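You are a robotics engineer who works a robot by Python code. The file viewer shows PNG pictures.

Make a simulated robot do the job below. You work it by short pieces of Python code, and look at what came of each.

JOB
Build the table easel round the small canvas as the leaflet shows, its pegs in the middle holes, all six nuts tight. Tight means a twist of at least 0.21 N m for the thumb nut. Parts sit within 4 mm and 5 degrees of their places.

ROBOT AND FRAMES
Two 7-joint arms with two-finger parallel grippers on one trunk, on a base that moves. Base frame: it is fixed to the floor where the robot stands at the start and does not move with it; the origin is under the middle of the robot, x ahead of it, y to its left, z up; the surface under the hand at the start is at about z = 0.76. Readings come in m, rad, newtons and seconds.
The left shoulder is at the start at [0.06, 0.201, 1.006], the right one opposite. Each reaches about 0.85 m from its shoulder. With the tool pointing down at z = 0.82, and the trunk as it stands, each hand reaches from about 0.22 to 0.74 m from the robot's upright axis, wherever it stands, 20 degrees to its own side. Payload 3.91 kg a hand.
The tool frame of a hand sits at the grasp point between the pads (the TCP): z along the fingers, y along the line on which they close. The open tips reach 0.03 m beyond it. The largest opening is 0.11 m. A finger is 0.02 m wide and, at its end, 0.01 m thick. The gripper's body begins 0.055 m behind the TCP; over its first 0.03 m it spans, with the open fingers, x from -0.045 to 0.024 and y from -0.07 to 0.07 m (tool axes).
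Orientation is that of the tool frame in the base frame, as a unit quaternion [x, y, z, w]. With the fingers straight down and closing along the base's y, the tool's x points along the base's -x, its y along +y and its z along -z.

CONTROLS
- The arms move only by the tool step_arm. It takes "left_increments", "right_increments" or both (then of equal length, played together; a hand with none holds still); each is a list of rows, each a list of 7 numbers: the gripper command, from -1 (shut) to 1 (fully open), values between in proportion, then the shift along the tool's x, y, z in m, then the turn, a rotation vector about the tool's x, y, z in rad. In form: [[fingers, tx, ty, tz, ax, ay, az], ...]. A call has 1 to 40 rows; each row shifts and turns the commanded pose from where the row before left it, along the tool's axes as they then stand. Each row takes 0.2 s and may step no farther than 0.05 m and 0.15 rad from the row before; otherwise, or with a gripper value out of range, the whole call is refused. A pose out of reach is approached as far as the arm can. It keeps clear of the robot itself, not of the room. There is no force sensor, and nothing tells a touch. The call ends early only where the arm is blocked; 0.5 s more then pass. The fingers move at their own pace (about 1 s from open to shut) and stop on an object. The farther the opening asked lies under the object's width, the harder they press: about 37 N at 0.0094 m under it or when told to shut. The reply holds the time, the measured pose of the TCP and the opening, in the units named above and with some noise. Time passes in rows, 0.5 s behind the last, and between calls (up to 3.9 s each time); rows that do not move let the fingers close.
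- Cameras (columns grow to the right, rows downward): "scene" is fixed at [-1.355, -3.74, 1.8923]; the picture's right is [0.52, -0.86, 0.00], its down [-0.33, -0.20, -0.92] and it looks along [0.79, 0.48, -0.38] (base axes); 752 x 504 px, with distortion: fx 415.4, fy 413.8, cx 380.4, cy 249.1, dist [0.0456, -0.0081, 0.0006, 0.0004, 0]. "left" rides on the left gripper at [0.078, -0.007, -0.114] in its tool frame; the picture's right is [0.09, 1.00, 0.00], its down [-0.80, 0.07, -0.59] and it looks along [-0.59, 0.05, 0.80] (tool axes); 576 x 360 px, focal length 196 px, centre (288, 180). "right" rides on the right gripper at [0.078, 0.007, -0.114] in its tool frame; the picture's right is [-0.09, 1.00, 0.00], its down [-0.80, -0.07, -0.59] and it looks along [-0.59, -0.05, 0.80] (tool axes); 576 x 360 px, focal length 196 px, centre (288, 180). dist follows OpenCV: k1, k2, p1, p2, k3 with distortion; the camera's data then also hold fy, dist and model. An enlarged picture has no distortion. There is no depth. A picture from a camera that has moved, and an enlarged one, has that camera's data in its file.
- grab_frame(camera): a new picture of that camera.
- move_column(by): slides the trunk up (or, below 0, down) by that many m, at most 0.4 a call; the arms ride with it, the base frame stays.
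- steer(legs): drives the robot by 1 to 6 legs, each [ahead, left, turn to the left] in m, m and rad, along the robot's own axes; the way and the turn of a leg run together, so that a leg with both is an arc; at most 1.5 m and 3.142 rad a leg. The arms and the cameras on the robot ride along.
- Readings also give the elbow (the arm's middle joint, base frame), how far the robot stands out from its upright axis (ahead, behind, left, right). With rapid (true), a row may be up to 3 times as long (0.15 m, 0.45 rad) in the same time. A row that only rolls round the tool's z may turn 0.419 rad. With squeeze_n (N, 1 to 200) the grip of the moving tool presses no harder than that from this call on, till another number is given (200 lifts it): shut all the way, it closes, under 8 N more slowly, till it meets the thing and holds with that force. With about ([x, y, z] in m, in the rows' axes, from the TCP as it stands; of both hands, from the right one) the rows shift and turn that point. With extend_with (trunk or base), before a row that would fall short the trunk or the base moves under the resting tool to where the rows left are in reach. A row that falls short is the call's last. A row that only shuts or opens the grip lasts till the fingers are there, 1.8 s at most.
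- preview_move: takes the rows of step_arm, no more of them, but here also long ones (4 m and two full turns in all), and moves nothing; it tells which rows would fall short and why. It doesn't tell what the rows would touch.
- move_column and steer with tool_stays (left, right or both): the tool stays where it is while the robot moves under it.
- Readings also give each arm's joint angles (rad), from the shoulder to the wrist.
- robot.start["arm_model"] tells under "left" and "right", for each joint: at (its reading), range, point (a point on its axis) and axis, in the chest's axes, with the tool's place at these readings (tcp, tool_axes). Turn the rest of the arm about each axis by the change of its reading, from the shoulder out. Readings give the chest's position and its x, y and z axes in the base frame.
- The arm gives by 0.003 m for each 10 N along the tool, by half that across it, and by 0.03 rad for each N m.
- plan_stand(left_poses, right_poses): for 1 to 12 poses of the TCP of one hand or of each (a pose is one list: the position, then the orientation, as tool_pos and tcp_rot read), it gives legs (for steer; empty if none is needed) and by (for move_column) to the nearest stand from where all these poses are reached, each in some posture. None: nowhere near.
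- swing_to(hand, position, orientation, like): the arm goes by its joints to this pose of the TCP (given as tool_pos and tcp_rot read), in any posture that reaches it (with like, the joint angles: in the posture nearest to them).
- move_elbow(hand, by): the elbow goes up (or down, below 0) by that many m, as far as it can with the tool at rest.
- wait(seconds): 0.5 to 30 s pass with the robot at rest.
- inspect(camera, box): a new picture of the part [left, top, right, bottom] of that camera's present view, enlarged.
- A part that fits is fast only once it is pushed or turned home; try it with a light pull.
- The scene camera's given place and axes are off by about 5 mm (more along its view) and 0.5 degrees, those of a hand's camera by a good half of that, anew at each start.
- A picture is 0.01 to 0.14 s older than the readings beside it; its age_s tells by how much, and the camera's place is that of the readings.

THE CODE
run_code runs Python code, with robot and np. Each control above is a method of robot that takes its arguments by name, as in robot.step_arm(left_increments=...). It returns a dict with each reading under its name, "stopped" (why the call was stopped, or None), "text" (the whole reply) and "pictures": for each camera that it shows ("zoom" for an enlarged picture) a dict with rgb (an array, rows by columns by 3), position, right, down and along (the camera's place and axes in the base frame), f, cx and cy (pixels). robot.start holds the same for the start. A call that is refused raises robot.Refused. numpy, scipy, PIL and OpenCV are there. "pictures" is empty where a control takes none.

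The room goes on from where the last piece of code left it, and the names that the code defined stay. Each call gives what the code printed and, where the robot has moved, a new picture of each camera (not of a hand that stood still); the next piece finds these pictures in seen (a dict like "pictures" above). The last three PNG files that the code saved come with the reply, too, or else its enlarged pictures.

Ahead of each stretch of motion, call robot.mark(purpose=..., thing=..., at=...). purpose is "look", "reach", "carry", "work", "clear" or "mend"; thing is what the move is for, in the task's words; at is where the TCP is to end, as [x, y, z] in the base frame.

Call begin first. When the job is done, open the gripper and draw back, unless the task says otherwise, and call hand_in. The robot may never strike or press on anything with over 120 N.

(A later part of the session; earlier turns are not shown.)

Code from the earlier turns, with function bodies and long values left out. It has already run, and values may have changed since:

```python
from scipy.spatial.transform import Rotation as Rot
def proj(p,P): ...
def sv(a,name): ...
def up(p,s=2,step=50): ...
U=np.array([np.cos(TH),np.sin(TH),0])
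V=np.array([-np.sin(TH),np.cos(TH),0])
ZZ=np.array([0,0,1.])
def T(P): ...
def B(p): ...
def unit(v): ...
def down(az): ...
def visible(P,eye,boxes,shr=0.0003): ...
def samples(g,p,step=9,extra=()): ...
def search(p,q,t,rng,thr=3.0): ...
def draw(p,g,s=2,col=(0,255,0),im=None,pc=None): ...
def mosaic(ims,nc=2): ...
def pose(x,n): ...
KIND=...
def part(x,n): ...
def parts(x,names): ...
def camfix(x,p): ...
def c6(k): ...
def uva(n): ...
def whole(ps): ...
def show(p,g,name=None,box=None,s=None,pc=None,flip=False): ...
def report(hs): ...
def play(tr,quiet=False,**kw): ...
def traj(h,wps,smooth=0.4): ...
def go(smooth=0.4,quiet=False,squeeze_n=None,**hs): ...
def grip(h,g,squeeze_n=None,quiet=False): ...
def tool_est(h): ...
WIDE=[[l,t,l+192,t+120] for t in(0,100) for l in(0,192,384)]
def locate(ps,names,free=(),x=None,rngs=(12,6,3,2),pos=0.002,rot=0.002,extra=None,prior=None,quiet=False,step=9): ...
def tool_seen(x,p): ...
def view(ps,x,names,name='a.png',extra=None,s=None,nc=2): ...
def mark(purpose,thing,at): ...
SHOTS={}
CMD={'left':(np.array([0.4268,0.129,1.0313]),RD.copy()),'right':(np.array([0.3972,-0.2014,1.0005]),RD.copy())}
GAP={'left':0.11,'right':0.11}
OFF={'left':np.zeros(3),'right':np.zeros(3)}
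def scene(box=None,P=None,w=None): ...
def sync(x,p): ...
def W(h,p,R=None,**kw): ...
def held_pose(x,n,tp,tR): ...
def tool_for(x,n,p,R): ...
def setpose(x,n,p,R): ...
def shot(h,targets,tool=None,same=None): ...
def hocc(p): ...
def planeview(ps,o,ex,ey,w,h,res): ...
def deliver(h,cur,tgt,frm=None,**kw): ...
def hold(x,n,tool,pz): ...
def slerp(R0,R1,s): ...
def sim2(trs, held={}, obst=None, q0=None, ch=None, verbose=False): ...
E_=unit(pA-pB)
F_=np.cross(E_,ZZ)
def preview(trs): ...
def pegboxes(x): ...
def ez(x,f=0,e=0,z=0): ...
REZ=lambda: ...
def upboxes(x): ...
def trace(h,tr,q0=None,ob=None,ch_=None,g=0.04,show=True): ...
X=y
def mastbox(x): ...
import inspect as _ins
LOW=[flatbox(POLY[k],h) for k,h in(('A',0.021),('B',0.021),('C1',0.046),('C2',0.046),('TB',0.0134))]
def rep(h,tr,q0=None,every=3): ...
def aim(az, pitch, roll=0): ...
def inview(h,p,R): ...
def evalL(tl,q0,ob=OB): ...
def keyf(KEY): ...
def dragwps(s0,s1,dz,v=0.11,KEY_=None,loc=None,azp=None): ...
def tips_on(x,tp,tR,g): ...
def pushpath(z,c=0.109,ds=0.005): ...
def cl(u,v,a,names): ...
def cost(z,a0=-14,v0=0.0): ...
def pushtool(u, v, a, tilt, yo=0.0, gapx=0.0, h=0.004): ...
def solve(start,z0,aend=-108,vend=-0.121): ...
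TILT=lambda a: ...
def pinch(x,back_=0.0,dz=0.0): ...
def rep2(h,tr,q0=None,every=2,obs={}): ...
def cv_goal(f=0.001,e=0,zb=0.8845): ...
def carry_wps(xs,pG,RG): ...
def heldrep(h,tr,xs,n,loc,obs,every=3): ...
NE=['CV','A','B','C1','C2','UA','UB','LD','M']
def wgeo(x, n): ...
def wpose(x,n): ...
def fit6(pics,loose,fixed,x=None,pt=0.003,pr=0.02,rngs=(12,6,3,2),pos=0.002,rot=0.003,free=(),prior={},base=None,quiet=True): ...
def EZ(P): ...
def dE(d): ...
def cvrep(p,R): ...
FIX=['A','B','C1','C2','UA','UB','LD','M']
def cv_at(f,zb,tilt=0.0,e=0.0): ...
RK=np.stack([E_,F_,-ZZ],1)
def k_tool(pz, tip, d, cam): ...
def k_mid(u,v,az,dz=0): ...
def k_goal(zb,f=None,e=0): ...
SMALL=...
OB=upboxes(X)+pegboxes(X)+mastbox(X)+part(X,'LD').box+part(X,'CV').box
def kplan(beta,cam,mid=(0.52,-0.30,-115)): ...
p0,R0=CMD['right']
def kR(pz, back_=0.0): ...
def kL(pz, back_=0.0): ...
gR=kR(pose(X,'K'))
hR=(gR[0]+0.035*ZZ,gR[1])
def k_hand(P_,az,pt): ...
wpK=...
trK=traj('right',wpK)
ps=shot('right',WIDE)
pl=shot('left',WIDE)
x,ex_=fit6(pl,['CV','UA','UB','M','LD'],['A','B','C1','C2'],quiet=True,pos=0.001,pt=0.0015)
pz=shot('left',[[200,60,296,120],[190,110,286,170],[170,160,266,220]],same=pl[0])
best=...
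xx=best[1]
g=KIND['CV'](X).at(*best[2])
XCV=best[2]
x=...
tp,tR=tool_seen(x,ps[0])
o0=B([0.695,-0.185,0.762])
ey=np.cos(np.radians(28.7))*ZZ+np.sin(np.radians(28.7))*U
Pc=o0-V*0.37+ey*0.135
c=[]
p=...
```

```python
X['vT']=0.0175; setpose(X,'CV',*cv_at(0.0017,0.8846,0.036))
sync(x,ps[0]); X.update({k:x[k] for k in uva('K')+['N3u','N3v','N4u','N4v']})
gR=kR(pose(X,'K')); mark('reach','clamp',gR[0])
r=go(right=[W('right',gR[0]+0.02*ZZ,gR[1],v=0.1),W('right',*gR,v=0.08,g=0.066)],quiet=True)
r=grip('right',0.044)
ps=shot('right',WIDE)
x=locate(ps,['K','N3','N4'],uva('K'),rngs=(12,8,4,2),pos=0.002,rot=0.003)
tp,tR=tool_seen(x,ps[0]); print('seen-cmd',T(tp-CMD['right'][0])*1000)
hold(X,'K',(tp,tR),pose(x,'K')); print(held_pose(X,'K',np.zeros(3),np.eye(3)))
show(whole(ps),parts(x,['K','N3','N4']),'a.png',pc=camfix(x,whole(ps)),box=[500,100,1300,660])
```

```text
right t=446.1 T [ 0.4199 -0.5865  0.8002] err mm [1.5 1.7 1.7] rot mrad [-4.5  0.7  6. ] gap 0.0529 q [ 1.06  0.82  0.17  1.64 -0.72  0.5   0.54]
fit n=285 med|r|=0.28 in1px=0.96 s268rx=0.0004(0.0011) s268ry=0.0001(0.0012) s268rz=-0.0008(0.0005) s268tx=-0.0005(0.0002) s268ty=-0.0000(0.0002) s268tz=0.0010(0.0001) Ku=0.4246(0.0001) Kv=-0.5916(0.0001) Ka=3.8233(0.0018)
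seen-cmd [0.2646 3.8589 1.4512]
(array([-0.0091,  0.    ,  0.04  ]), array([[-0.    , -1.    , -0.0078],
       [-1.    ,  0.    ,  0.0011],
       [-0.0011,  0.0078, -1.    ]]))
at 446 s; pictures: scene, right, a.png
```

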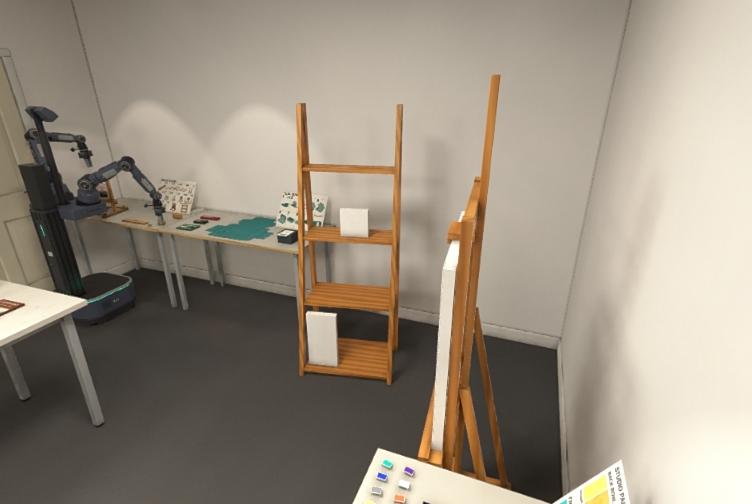

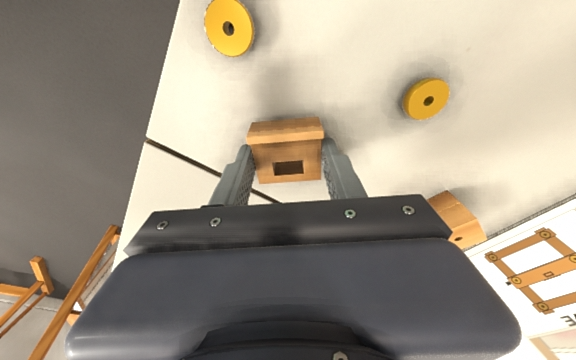

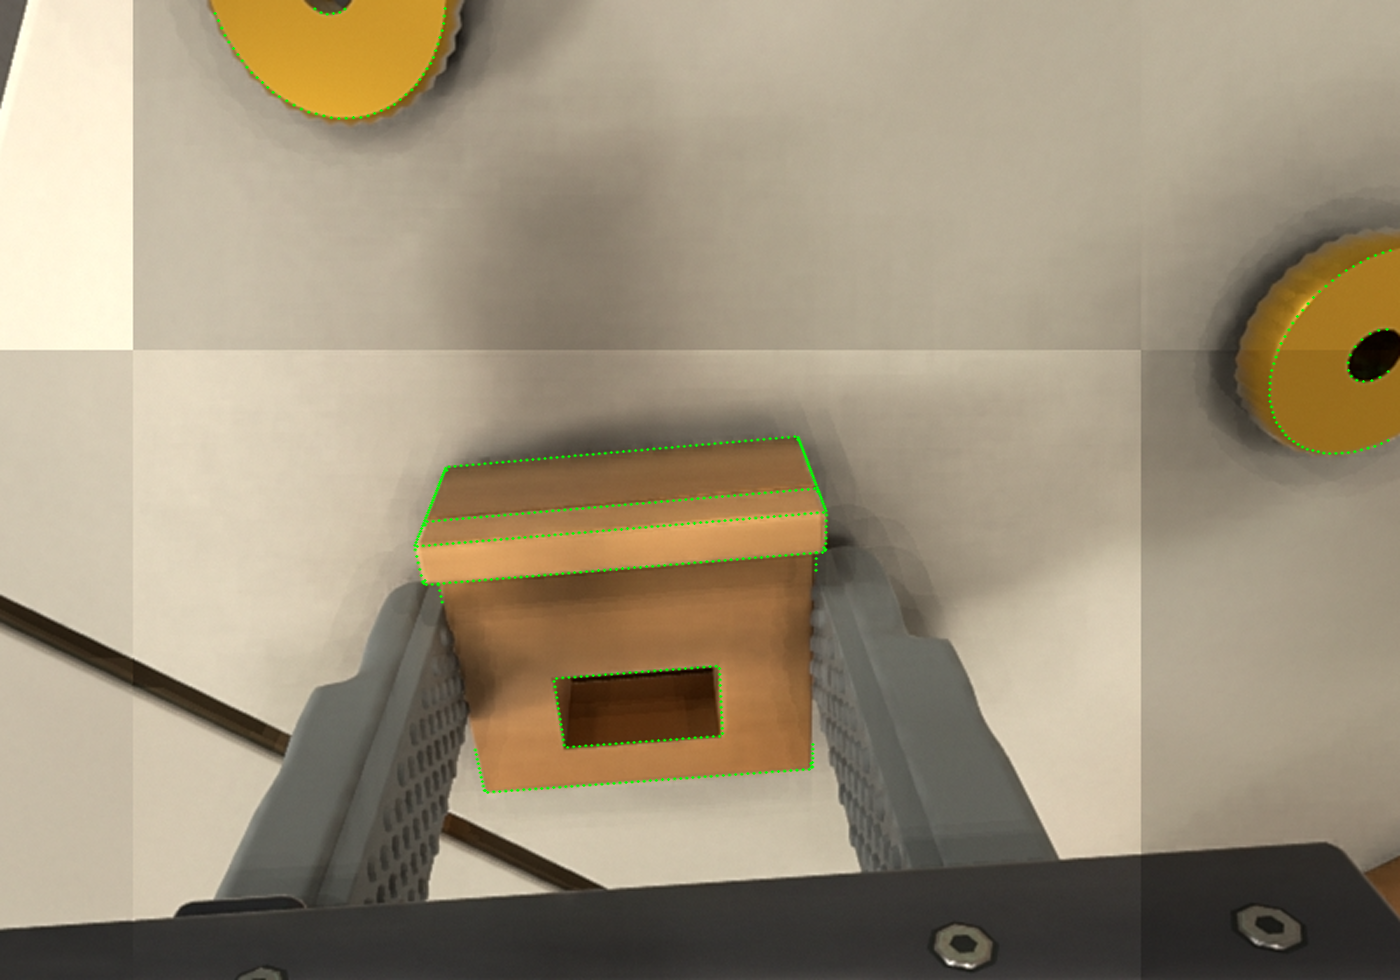

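```python
kh=k_hand((0.51,-0.03,1.21),-82,27); a=tool_for(X,'K',*kh); p0,R0=CMD['right']
OB=upboxes(X)+pegboxes(X)+mastbox(X)+part(X,'LD').box+part(X,'CV').box
t1=traj('right',[dict(p=p0+0.04*ZZ,v=0.15),W('right',B([0.47,-0.36,1.02]),slerp(gR[1],a[1],0.55)),W('right',a[0]-0.03*a[1][:,2],a[1]),W('right',*a,v=0.15)])
t2=traj('left',[W('left',*kL(kh,0.035),g=0.072)]); t2=[(*CMD['left'],GAP['left'])]*(len(t1)-len(t2)-2)+t2
KP=np.array([[a_,b_,c_] for a_ in(-.027,0,.027) for b_ in(-.033,-.01,.014) for c_ in(0,0.028)])
Q=sim2({'left':t2,'right':t1},held={'right':('K',KP,0.0)},obst=OB); preview({'left':t2,'right':t1})
mark('carry','clamp',a[0])
r=play({'left':t2,'right':t1})
ps=shot('right',WIDE); pl=shot('left',WIDE)
setpose(X,'K',*held_pose(X,'K',*tool_est('right')))
show(whole(ps),parts(X,NE+['K']),'a.png',box=[200,0,1400,660]); show(whole(pl),parts(X,NE+['K']),'b.png',box=[300,0,1400,660])
```

```text
rows 22 ik 0.0001 max dq 0.14 | left wall 0.075 elbow/left@19; left leaflet 0.399 fing@19; left z 0.318 upper@19; left obst 0.065 fing/1@10; right held-own 0.073 held-box@0; right held z 0.006 @0; right wall 0.317 wrist/back@20; right leaflet 0.240 held@3; right z 0.103 box@0; right obst 0.077 fing/3@21; arms 0.029 fing-held@21
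  q end {'left': array([ 0.47,  0.13,  0.56,  1.89,  0.77,  1.07, -1.75]), 'right': array([ 0.87,  1.45,  1.35,  1.89,  0.5 ,  0.77, -0.45])}
every row is in reach
left t=451.6 T [0.5037 0.028  1.2398] err mm [ 1.8  1.3 -1.9] rot mrad [ 5.9  4.8 10.1] gap 0.0718 q [ 0.44  0.12  0.53  1.89  0.78  1.06 -1.74]
right t=451.6 T [ 0.5137 -0.0594  1.1948] err mm [ 1.2  0.8 -1. ] rot mrad [-5.5  1.8 -0.8] gap 0.0529 q [ 0.87  1.46  1.37  1.89  0.48  0.76 -0.43]
at 452 s; pictures: scene, right, left, a.png, b.png
```

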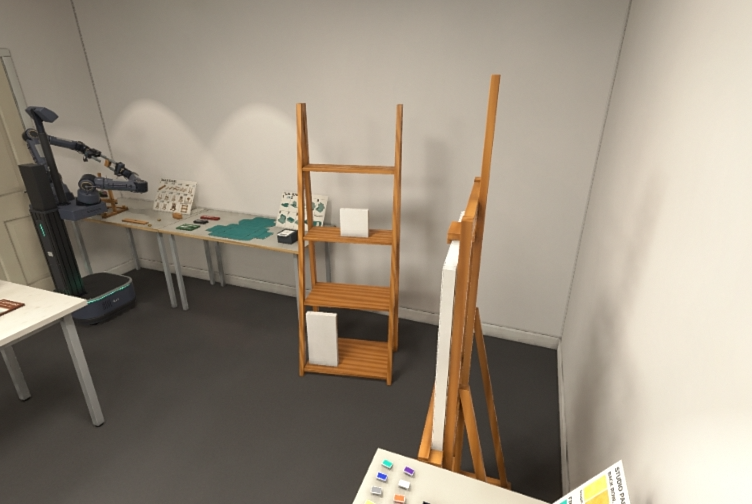

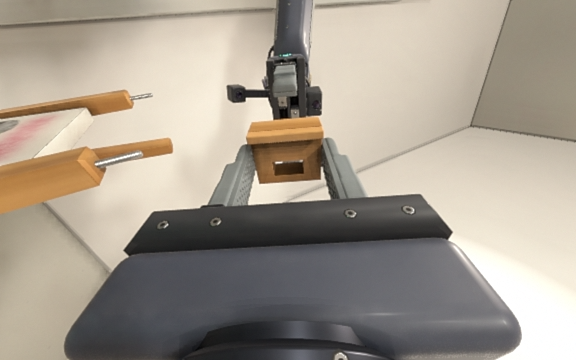

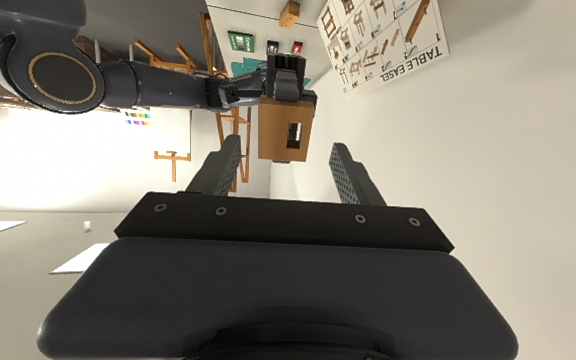

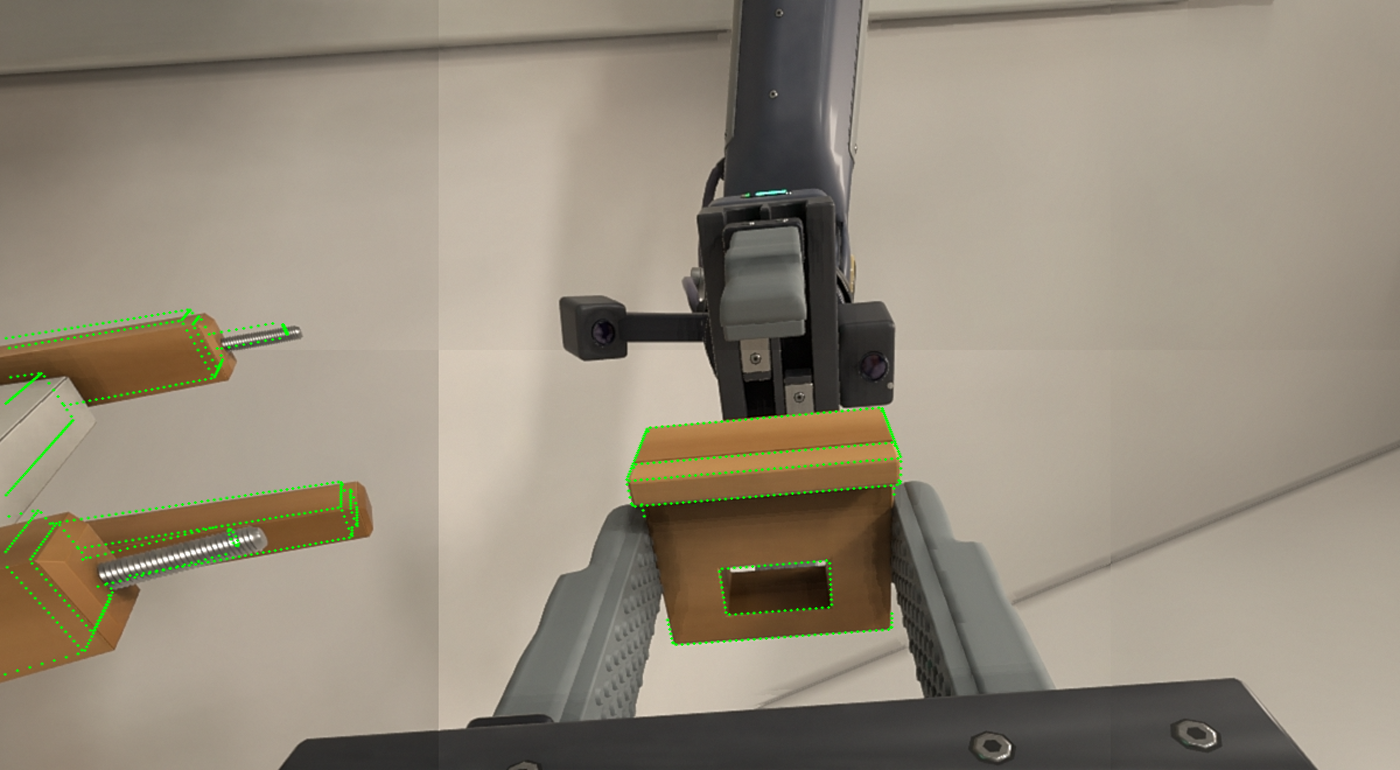

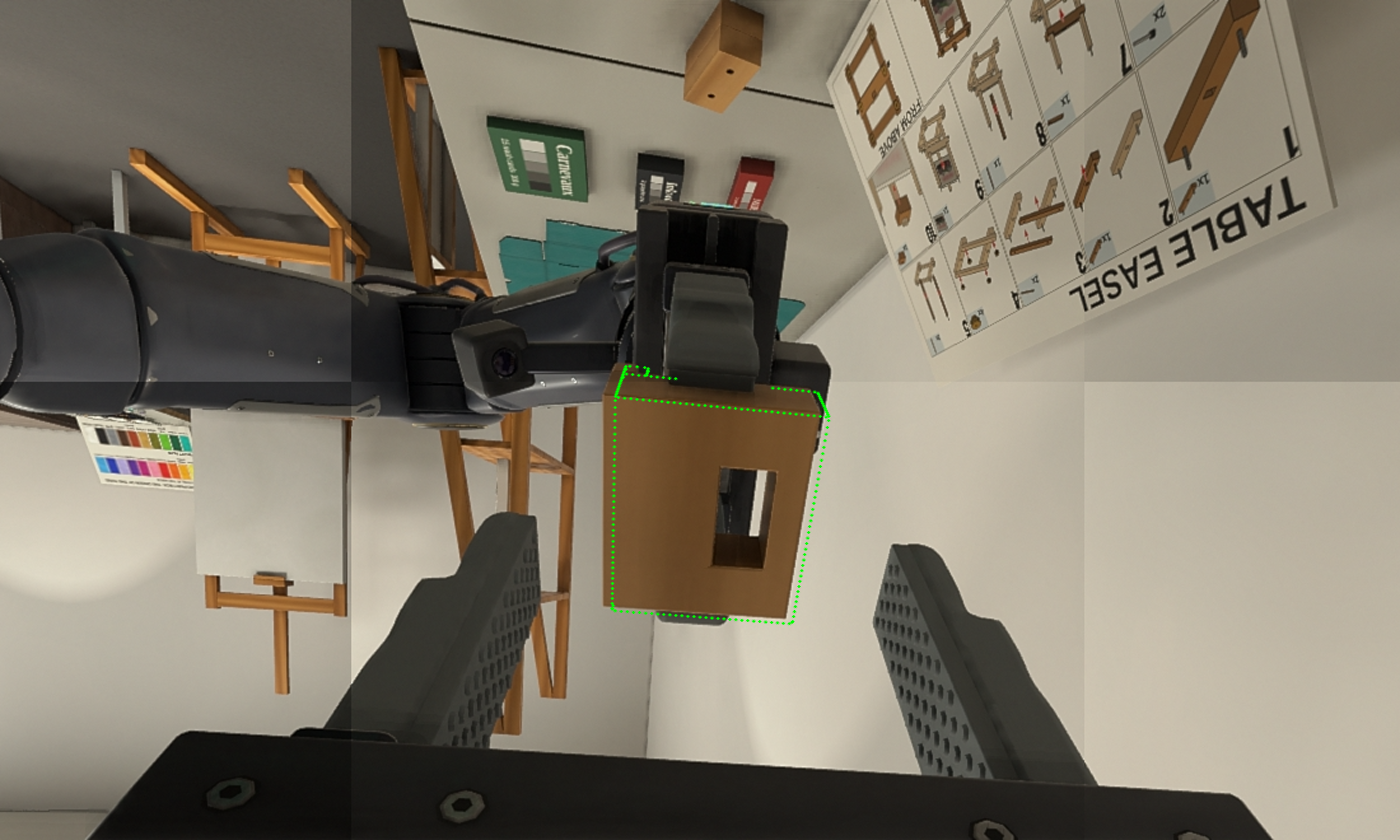

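```python
_gK=KIND['K'] if '_gK' not in globals() else _gK
def g_clamp2(d): return _gK(d).rect((-d['khL']/2,d['khL']/2),(-d['khW']/2,d['khW']/2),0)
KIND['K']=g_clamp2
# right hand against the easel
xr=locate(ps,['UA','UB','M','CV'],rngs=(32,16,8,4,2),pos=0.004,rot=0.002)
tp,tR=tool_seen(xr,ps[0]); print('right seen-cmd',T(tp-CMD['right'][0])*1000,T(Rot.from_matrix(tR@CMD['right'][1].T).as_rotvec())*1000)
show(whole(ps),parts(xr,['UA','UB','M','CV']),'a.png',pc=camfix(xr,whole(ps)),box=[0,150,700,660])
pz=shot('left',[[240,85,368,165]],same=pl[0])
x=locate(pz,['K'],rngs=(24,12,6,3,2),pos=0.004,rot=0.006)
tp,tR=tool_seen(x,pz[0]); print('left seen-cmd',T(tp-CMD['left'][0])*1000,T(Rot.from_matrix(tR@CMD['left'][1].T).as_rotvec())*1000)
view(pz,x,['K'],'b.png')
```

```text
fit n=541 med|r|=0.40 in1px=0.75 s269rx=-0.0030(0.0005) s269ry=0.0022(0.0005) s269rz=0.0009(0.0004) s269tx=-0.0013(0.0001) s269ty=-0.0020(0.0002) s269tz=-0.0031(0.0002)
right seen-cmd [-0.7451  2.1606 -2.9976] [-8.0656  4.5079  0.0948]
fit n=173 med|r|=0.40 in1px=0.90 s270rx=-0.0001(0.0019) s270ry=-0.0032(0.0014) s270rz=0.0001(0.0023) s270tx=0.0029(0.0004) s270ty=-0.0017(0.0002) s270tz=-0.0003(0.0004)
left seen-cmd [ 2.2702 -1.6796 -2.2902] [ 5.1948  1.6498 10.1697]
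at 452 s; pictures: a.png, b.png
```

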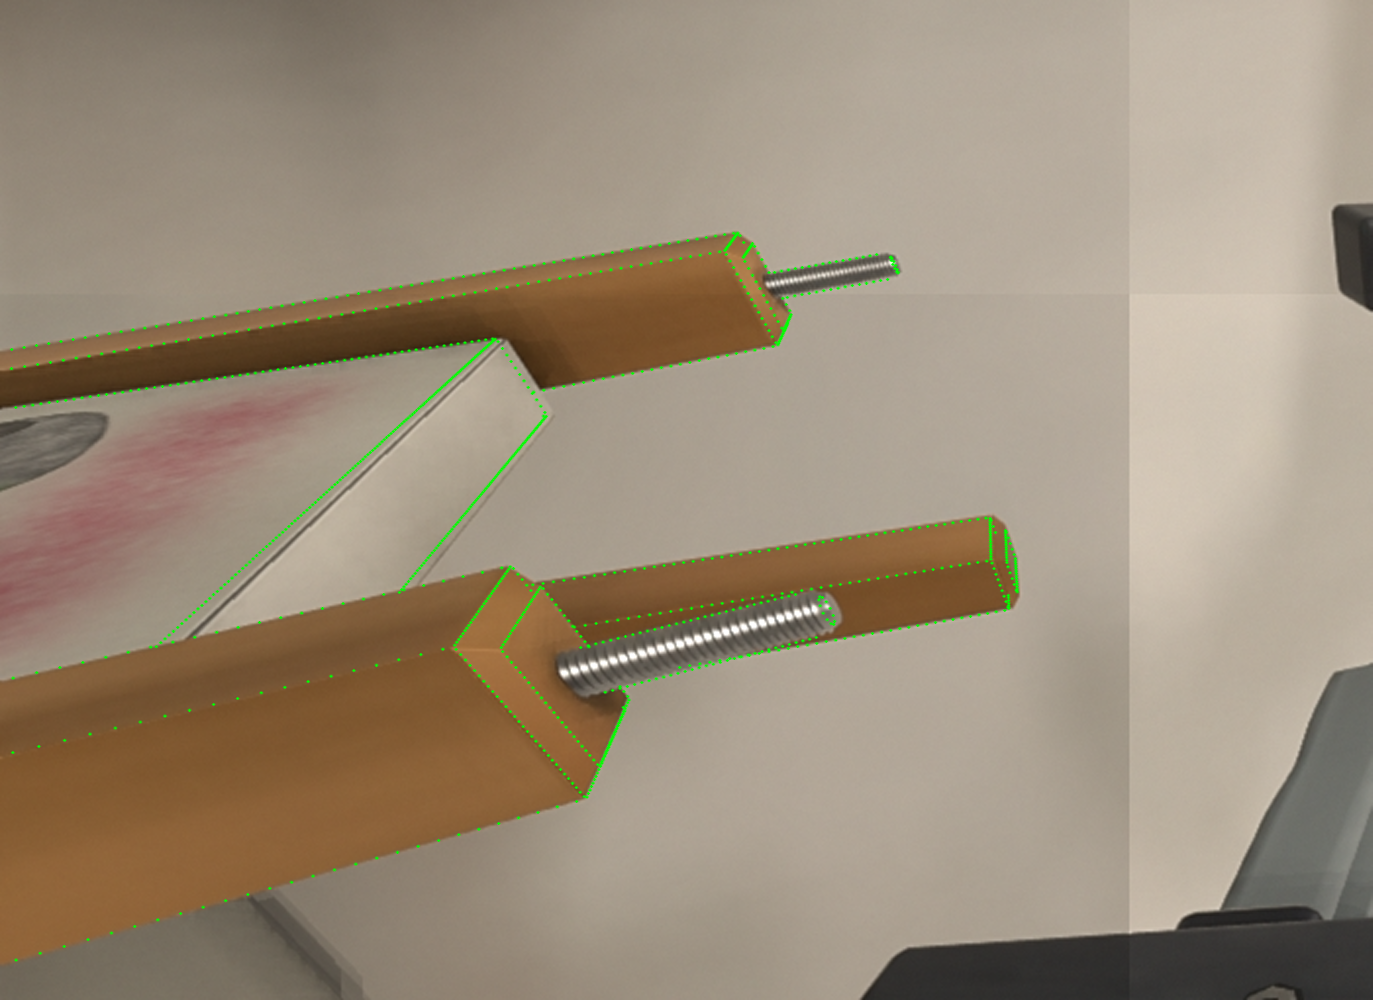

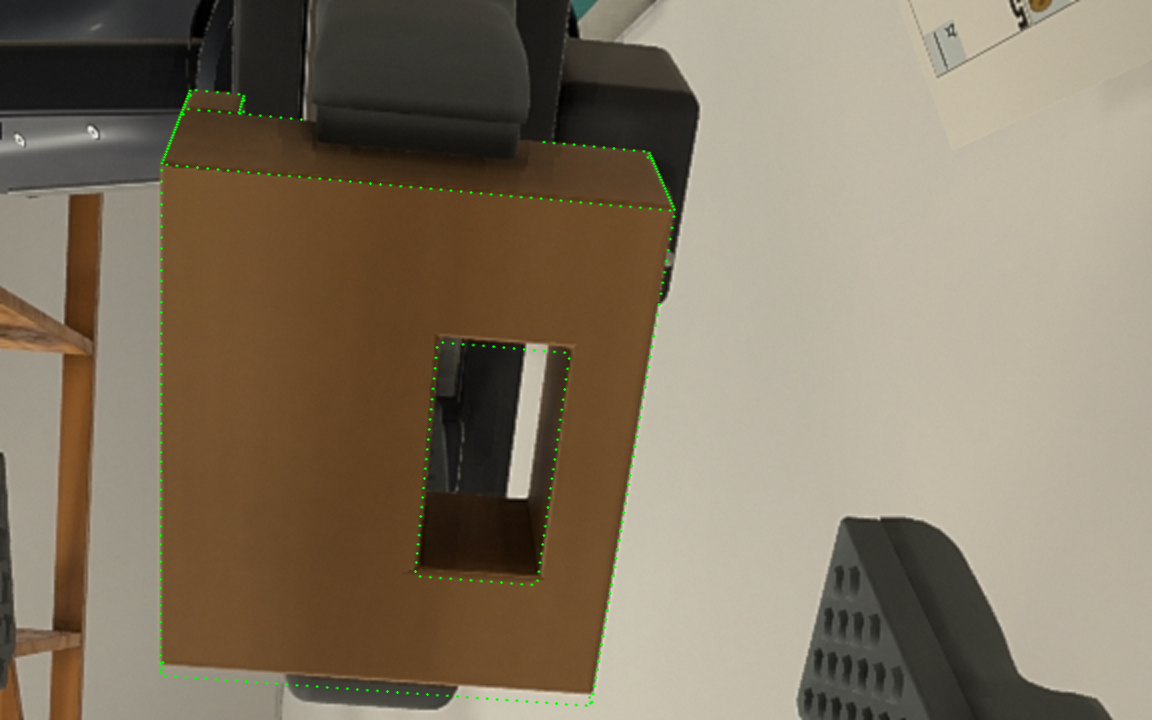

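```python
sync(xr,ps[0]); setpose(X,'K',*held_pose(X,'K',*tool_seen(xr,ps[0])))
bst=None
for dz in(0,0.002,0.004):
    x0=dict(X); k=pz[0]['shot']; d=-dz*pz[0]['along']+np.array([0.0029,-0.0017,-0.003]); x0.update(zip(c6(k),[0,0,0,*d]))
    x=locate(pz,['K'],x=x0,rngs=(12,6,3,2),pos=0.006,rot=0.004)
    g=part(x,'K'); pc=camfix(x,pz[0]); I,F,P_,q,t=samples(g,pc,5,hocc(pc)); tg,nn,ok=search(pz[0],q,t,2); s=(ok&(np.linalg.norm(tg-q,axis=1)<1)).mean(); print(s)
    if bst is None or s>bst[0]: bst=(s,x)
x=bst[1]; tp,tR=tool_seen(x,pz[0]); print('left seen-cmd',T(tp-CMD['left'][0])*1000,T(Rot.from_matrix(tR@CMD['left'][1].T).as_rotvec())*1000)
sync(x,pz[0]); gL=kL(pose(X,'K'))
mark('reach','clamp',gL[0])
r=go(left=[W('left',*gL,v=0.07,g=0.06)],quiet=True)
r=grip('left',0.038); report(['right'])
pz=shot('left',[[230,95,358,175]])
x=locate(pz,['K'],rngs=(12,6,3,2),pos=0.003,rot=0.005)
tp,tR=tool_seen(x,pz[0]); print((gL[1].T@(tp-gL[0])*1000).round(1))
view(pz,x,['K'],'b.png')
```

```text
fit n=174 med|r|=0.43 in1px=0.89 s270rx=-0.0008(0.0016) s270ry=-0.0010(0.0012) s270rz=-0.0002(0.0018) s270tx=0.0018(0.0003) s270ty=-0.0036(0.0002) s270tz=-0.0039(0.0003)
0.7759562841530054
fit n=174 med|r|=0.41 in1px=0.89 s270rx=-0.0009(0.0016) s270ry=-0.0010(0.0012) s270rz=-0.0002(0.0018) s270tx=0.0018(0.0003) s270ty=-0.0036(0.0002) s270tz=-0.0039(0.0003)
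0.7704918032786885
fit n=174 med|r|=0.39 in1px=0.89 s270rx=-0.0009(0.0016) s270ry=-0.0011(0.0012) s270rz=-0.0003(0.0018) s270tx=0.0018(0.0003) s270ty=-0.0036(0.0002) s270tz=-0.0039(0.0003)
0.7704918032786885
left seen-cmd [ 0.7889 -3.3069 -5.9279] [4.9207 3.962  9.833 ]
left t=453.9 T [0.5072 0.0003 1.2238] err mm [ 3.3  1.9 -1.7] rot mrad [2.8 5.8 4.4] gap 0.0473 q [ 0.4   0.18  0.56  1.92  0.79  0.96 -1.76]
right t=453.9 T [ 0.514  -0.0594  1.1949] err mm [ 1.5  0.8 -0.9] rot mrad [-5.4  3.5 -1.8] gap 0.0529 q [ 0.87  1.46  1.37  1.89  0.48  0.75 -0.43]
fit n=151 med|r|=0.36 in1px=0.81 s272rx=0.0004(0.0017) s272ry=-0.0021(0.0013) s272rz=-0.0015(0.0020) s272tx=-0.0002(0.0003) s272ty=0.0019(0.0002) s272tz=0.0006(0.0003)
[ 0.2  0.2 -1.9]
at 454 s; pictures: scene, left, b.png
```

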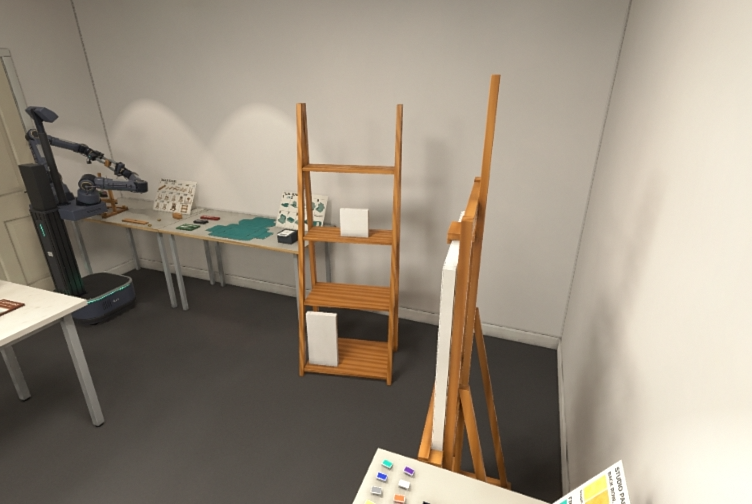

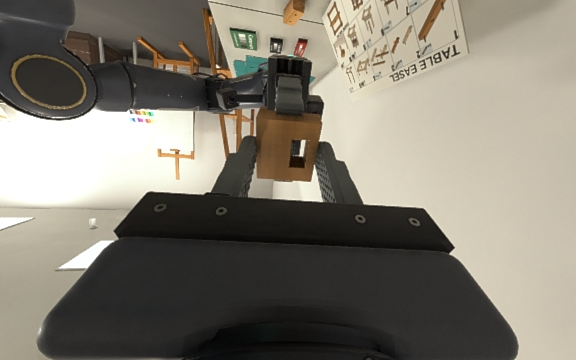

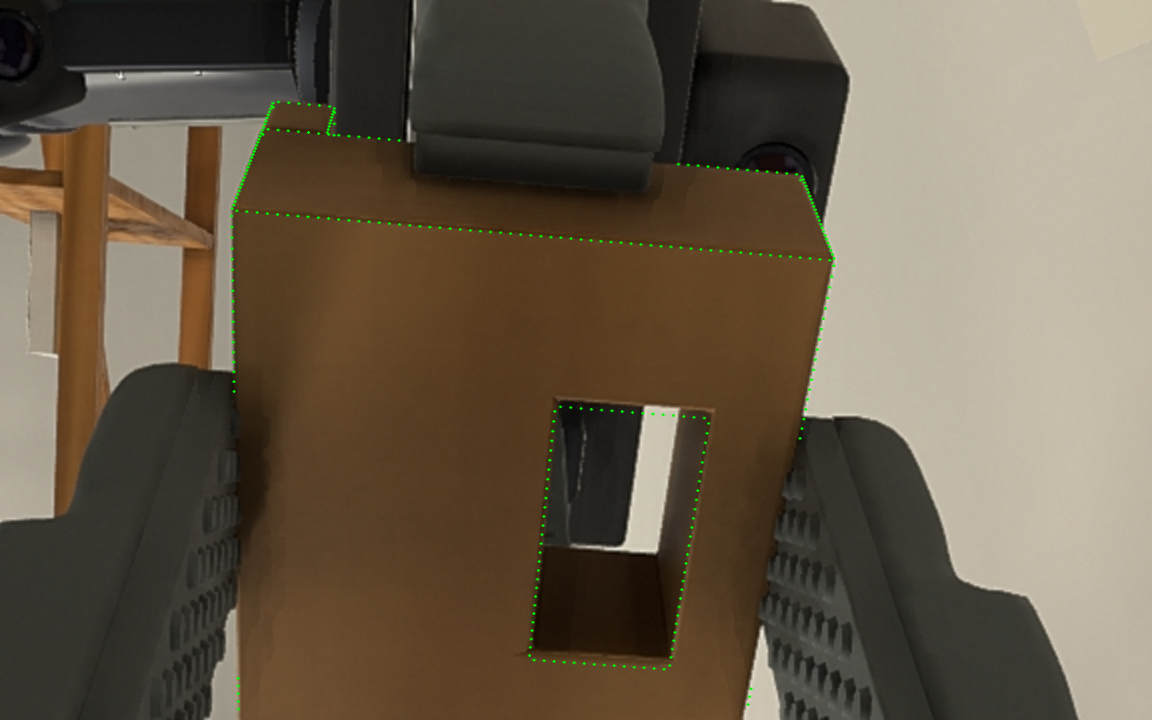

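```python
hold(X,'K',tool_seen(x,pz[0]),pose(X,'K')); OFF['left']=np.array([0.0,0.0,-0.003])
mark('clear','clamp',CMD['right'][0]-0.05*CMD['right'][1][:,2])
r=grip('right',0.07,quiet=True)
pM,RM=pose(X,'M'); aM=RM[:,0]*np.sign(RM[2,0]); topM=pM+RM[:,2]*X['mH']/2+aM*X['mL']/2; print(EZ(topM))
f0=tool_for(X,'K',*k_goal(1.121,EZ(topM)[0],EZ(topM)[1])); p0,R0=CMD['right']
t1=traj('right',[dict(p=p0-0.045*R0[:,2],v=0.12)])
t2=traj('left',[dict(t=0.3),W('left',f0[0]+0.025*ZZ-0.012*E_,slerp(CMD['left'][1],f0[1],0.92)),W('left',*f0,v=0.08)])
Q=sim2({'left':t2,'right':t1},held={'left':('K',KP,0.0)},obst=OB)
mark('carry','clamp',tool_for(X,'K',*k_goal(1.023))[0])
r=play({'left':t2,'right':t1})
ps=shot('right',WIDE); pl=shot('left',WIDE)
setpose(X,'K',*held_pose(X,'K',*tool_est('left')))
show(whole(ps),parts(X,NE+['K']),'a.png',box=[0,100,1000,660]); show(whole(pl),parts(X,NE+['K']),'b.png',box=[500,50,1200,660])
```

```text
[ 0.0415 -0.0004  1.1097]
rows 13 ik 0.0001 max dq 0.16 | left held-own 0.083 held-box@0; left held z 0.353 @12; left wall 0.072 elbow/left@0; left leaflet 0.376 held@0; left z 0.315 upper@0; left obst 0.007 held/6@12; right wall 0.314 wrist/back@3; right leaflet 0.244 fore@3; right z 0.240 elbow@3; right obst 0.065 fing/3@0; arms 0.013 held-fing@1
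  q end {'left': array([ 0.05,  0.25,  0.45,  1.73, -0.43,  1.35, -0.88]), 'right': array([ 0.96,  1.44,  1.33,  1.86,  0.45,  0.89, -0.41])}
left t=457.8 T [0.5064 0.111  1.1641] err mm [ 2.9  0.7 -2.3] rot mrad [ 5.2 -1.8  2.6] gap 0.0473 q [ 0.03  0.25  0.43  1.73 -0.44  1.34 -0.88]
right t=457.8 T [ 0.5177 -0.0995  1.1747] err mm [ 0.2  0.5 -0.7] rot mrad [-5.4  6.3 -1.2] gap 0.0698 q [ 0.96  1.44  1.33  1.87  0.45  0.89 -0.41]
at 458 s; pictures: scene, right, left, a.png, b.png
```

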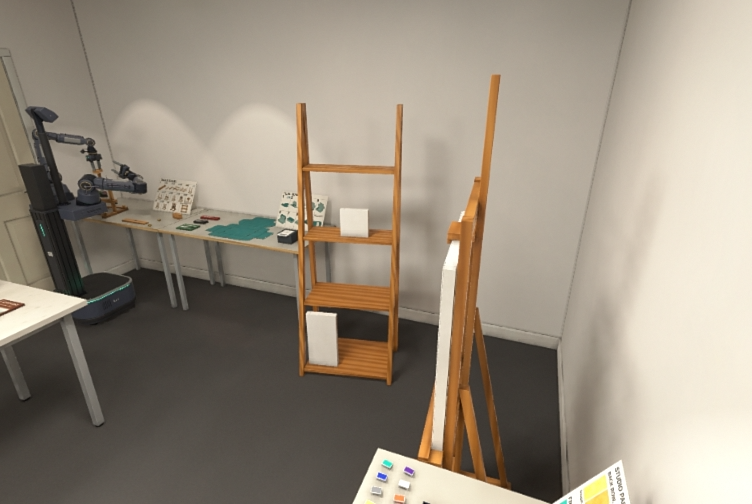

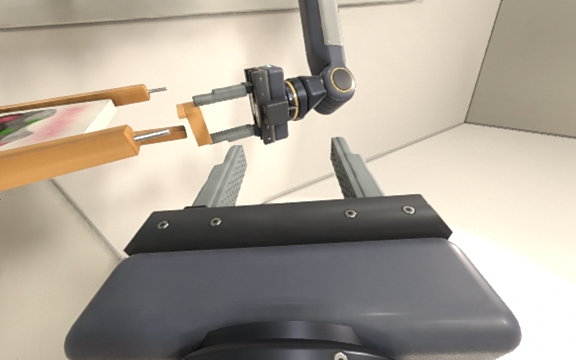

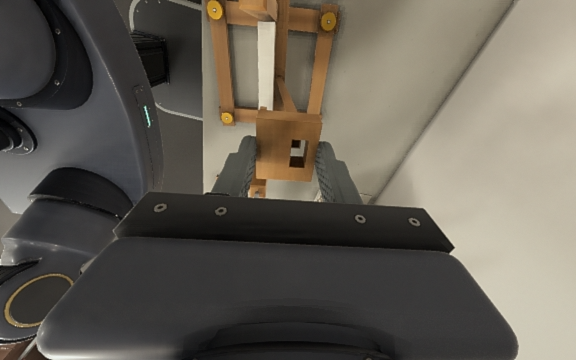

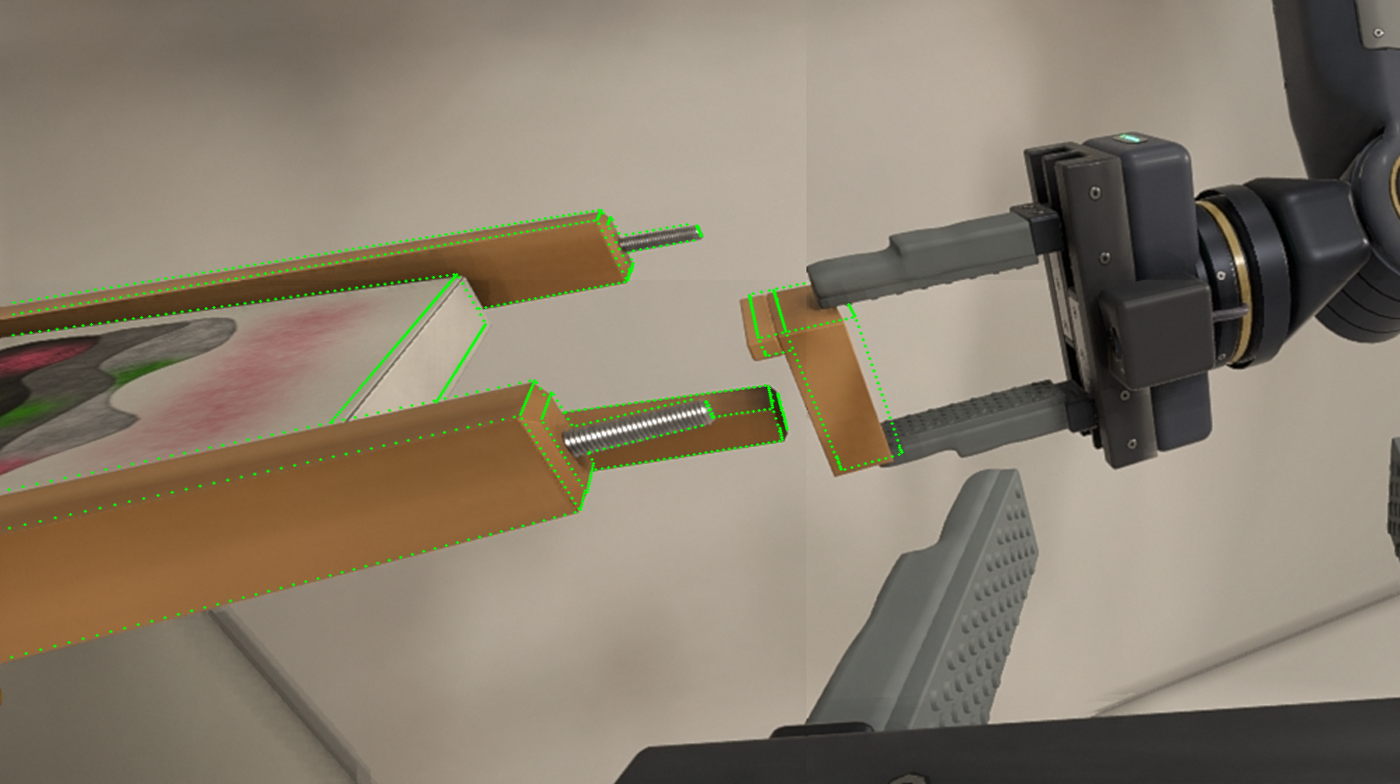

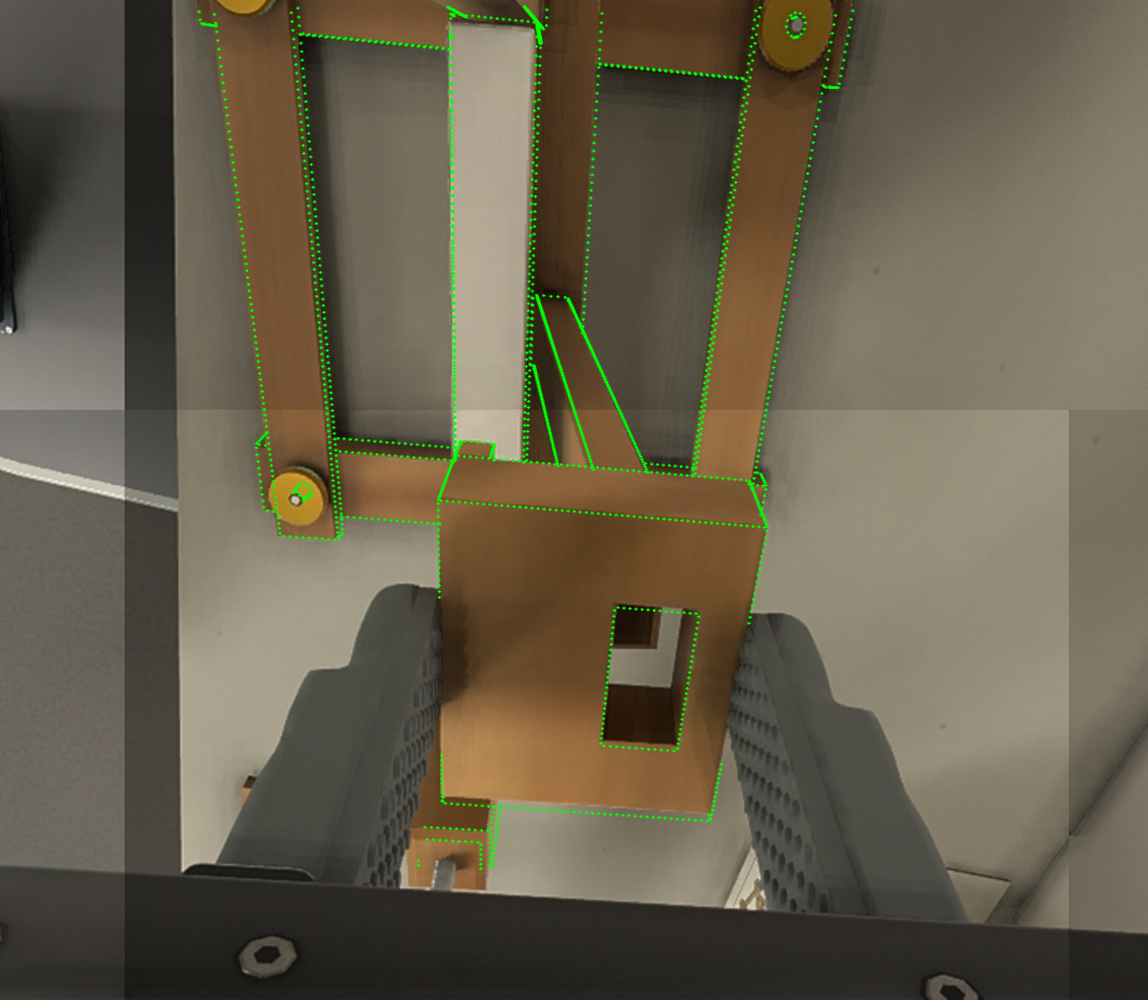

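```python
pzr=shot('right',[[140,85,236,145],[150,105,246,165],[50,70,178,150]],same=ps[0]); pzl=shot('left',[[240,105,336,165],[240,130,336,190],[230,55,326,115]],same=pl[0])
FIX0=['A','B','C1','C2','LD']
pics=[ps[0],ps[3],pl[1],pl[4]]+pzr+pzl
x,ex_=fit6(pics,['K','M','CV','UA','UB'],FIX0,base={'K':held_pose(X,'K',*tool_est('left'))},rngs=(16,8,4,2),pt=0.002,pr=0.008,free=['kL','vH'],prior={'kL':0.001,'vH':0.001,**{n+'w'+s:0.0003 for n in('UA','UB','M') for s in('tx','ty','tz')}})
def mtop(x):
    p,R=wpose(x,'M'); a=R[:,0]*np.sign(R[2,0]); return p+R[:,2]*X['mH']/2+a*X['mL']/2,a
def krep(x):
    p,R=wpose(x,'K'); t,a=mtop(x)
    print('hole bottom',(EZ(p+R[:,2]*X['kH'])*1000).round(1),'rot',(dE(Rot.from_matrix(R@RK.T).as_rotvec())*1000).round(1),'mast top',(EZ(t)*1000).round(1),'lean',(dE(a)*1000).round(1)[:2])
krep(x); cvrep(*wpose(x,'CV')); print(x['kL'],x['vH'])
for h,p in(('right',ps[0]),('left',pl[0])):
    tp,tR=tool_seen(x,p); print(h,'seen-cmd',T(tp-CMD[h][0])*1000)
view(pzr[:2]+pzl[:1]+pzl[2:],x,FIX0,'a.png',extra=ex_)
```

```text
hole bottom [  42.6   -1.4 1117.8] rot [-7.1 -3.  -9.6] mast top [  41.6   -0.6 1109.9] lean [106.2  -5.9]
canvas centre F,E,z [  4.4  -1.1 955.4] rot mrad (F,E,z) [ 5.  45.5  3.3]
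0.052679985066613054 0.13859447512693593
right seen-cmd [-1.5383  0.7441 -2.068 ]
left seen-cmd [ 0.6128 -0.2992 -3.8674]
at 458 s; pictures: a.png
```

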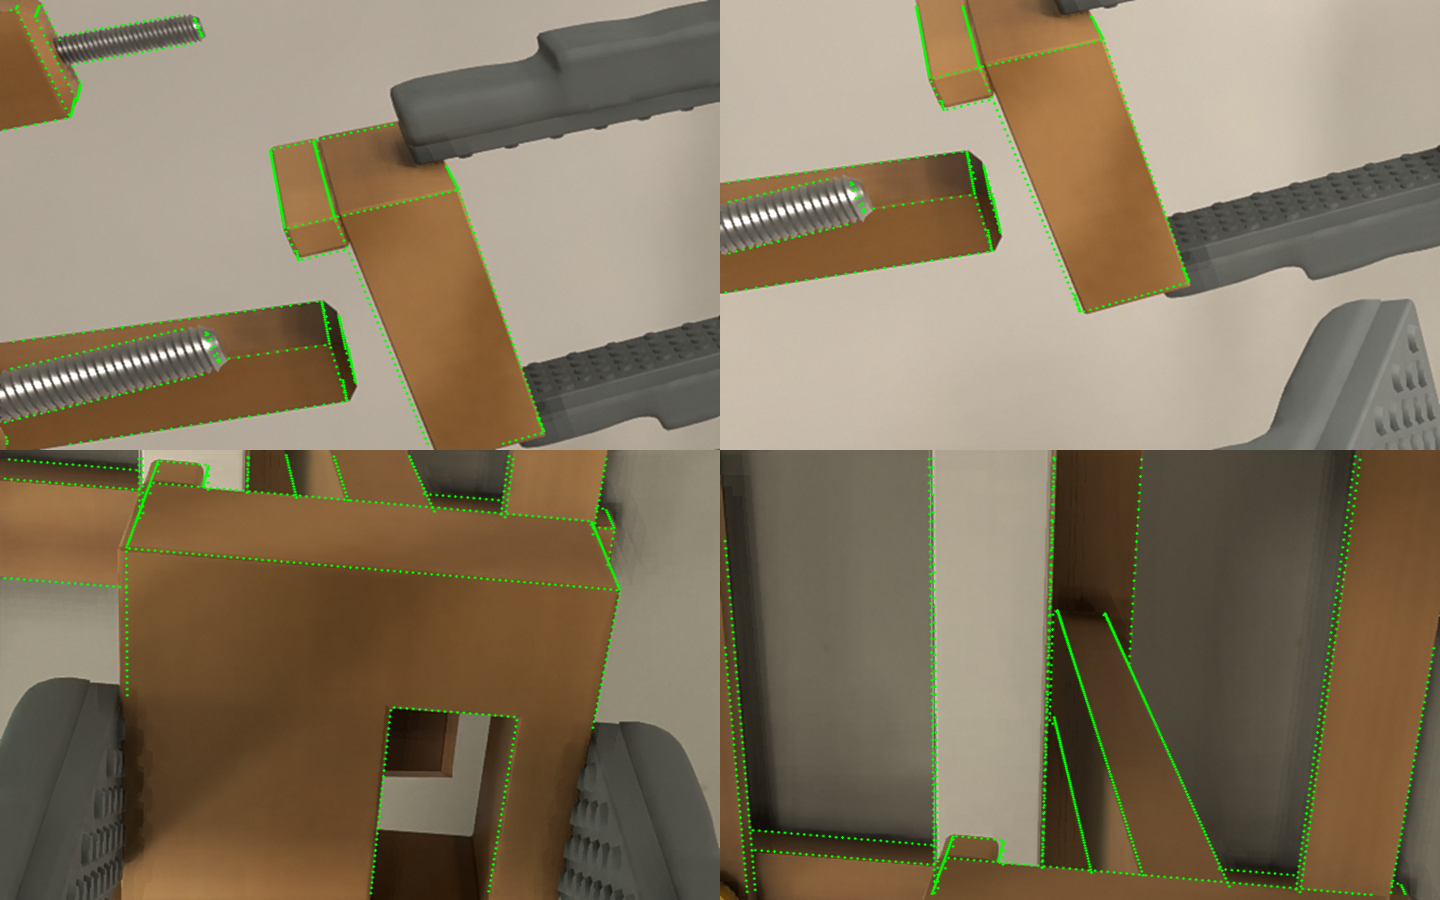

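```python
X['kL']=0.0528; cur=wpose(x,'K'); sync(x,pl[0]); sync(x,ps[0]); hold(X,'K',tool_seen(x,pl[0]),cur)
for n in('M','CV'): setpose(X,n,*wpose(x,n))
def k_at(f,zb,tilt=0.0,e=-0.0005):
    R=Rot.from_rotvec(E_*tilt).as_matrix()@RK; return ez(X,f,e,zb)-R[:,2]*X['kH'],R
FRM=CMD['left']; KCUR=cur
r=go(left=[deliver('left',cur,k_at(0.0412,1.113,0.01),v=0.03),deliver('left',cur,k_at(0.0403,1.099,0.02),v=0.025)],smooth=0.2)
pzr=shot('right',[[130,90,226,150],[50,70,178,150]]); pzl=shot('left',[[240,120,336,180],[210,40,338,120]])
x,ex_=fit6(pzr+pzl,['K','M'],FIX0+['CV','UA','UB'],base={'K':held_pose(X,'K',*tool_est('left'))},rngs=(8,4,2),pt=0.001,pr=0.008,pos=0.001,prior={'Mw'+s:0.0005 for s in('tx','ty','tz')})
krep(x); view(pzr+pzl,x,FIX0+['CV','UA','UB'],'a.png',extra=ex_)
```

```text
left t=459.2 T [0.504  0.1118 1.147 ] err mm [ 1.7  1.3 -0.8] rot mrad [ 8. -3.  3.] gap 0.0473 q [ 0.04  0.28  0.42  1.76 -0.45  1.31 -0.86]
hole bottom [  39.9   -0.1 1099.3] rot [-3.  21.  -0.4] mast top [  41.2   -0.6 1109.9] lean [105.1  -6.8]
at 459 s; pictures: scene, left, a.png
```

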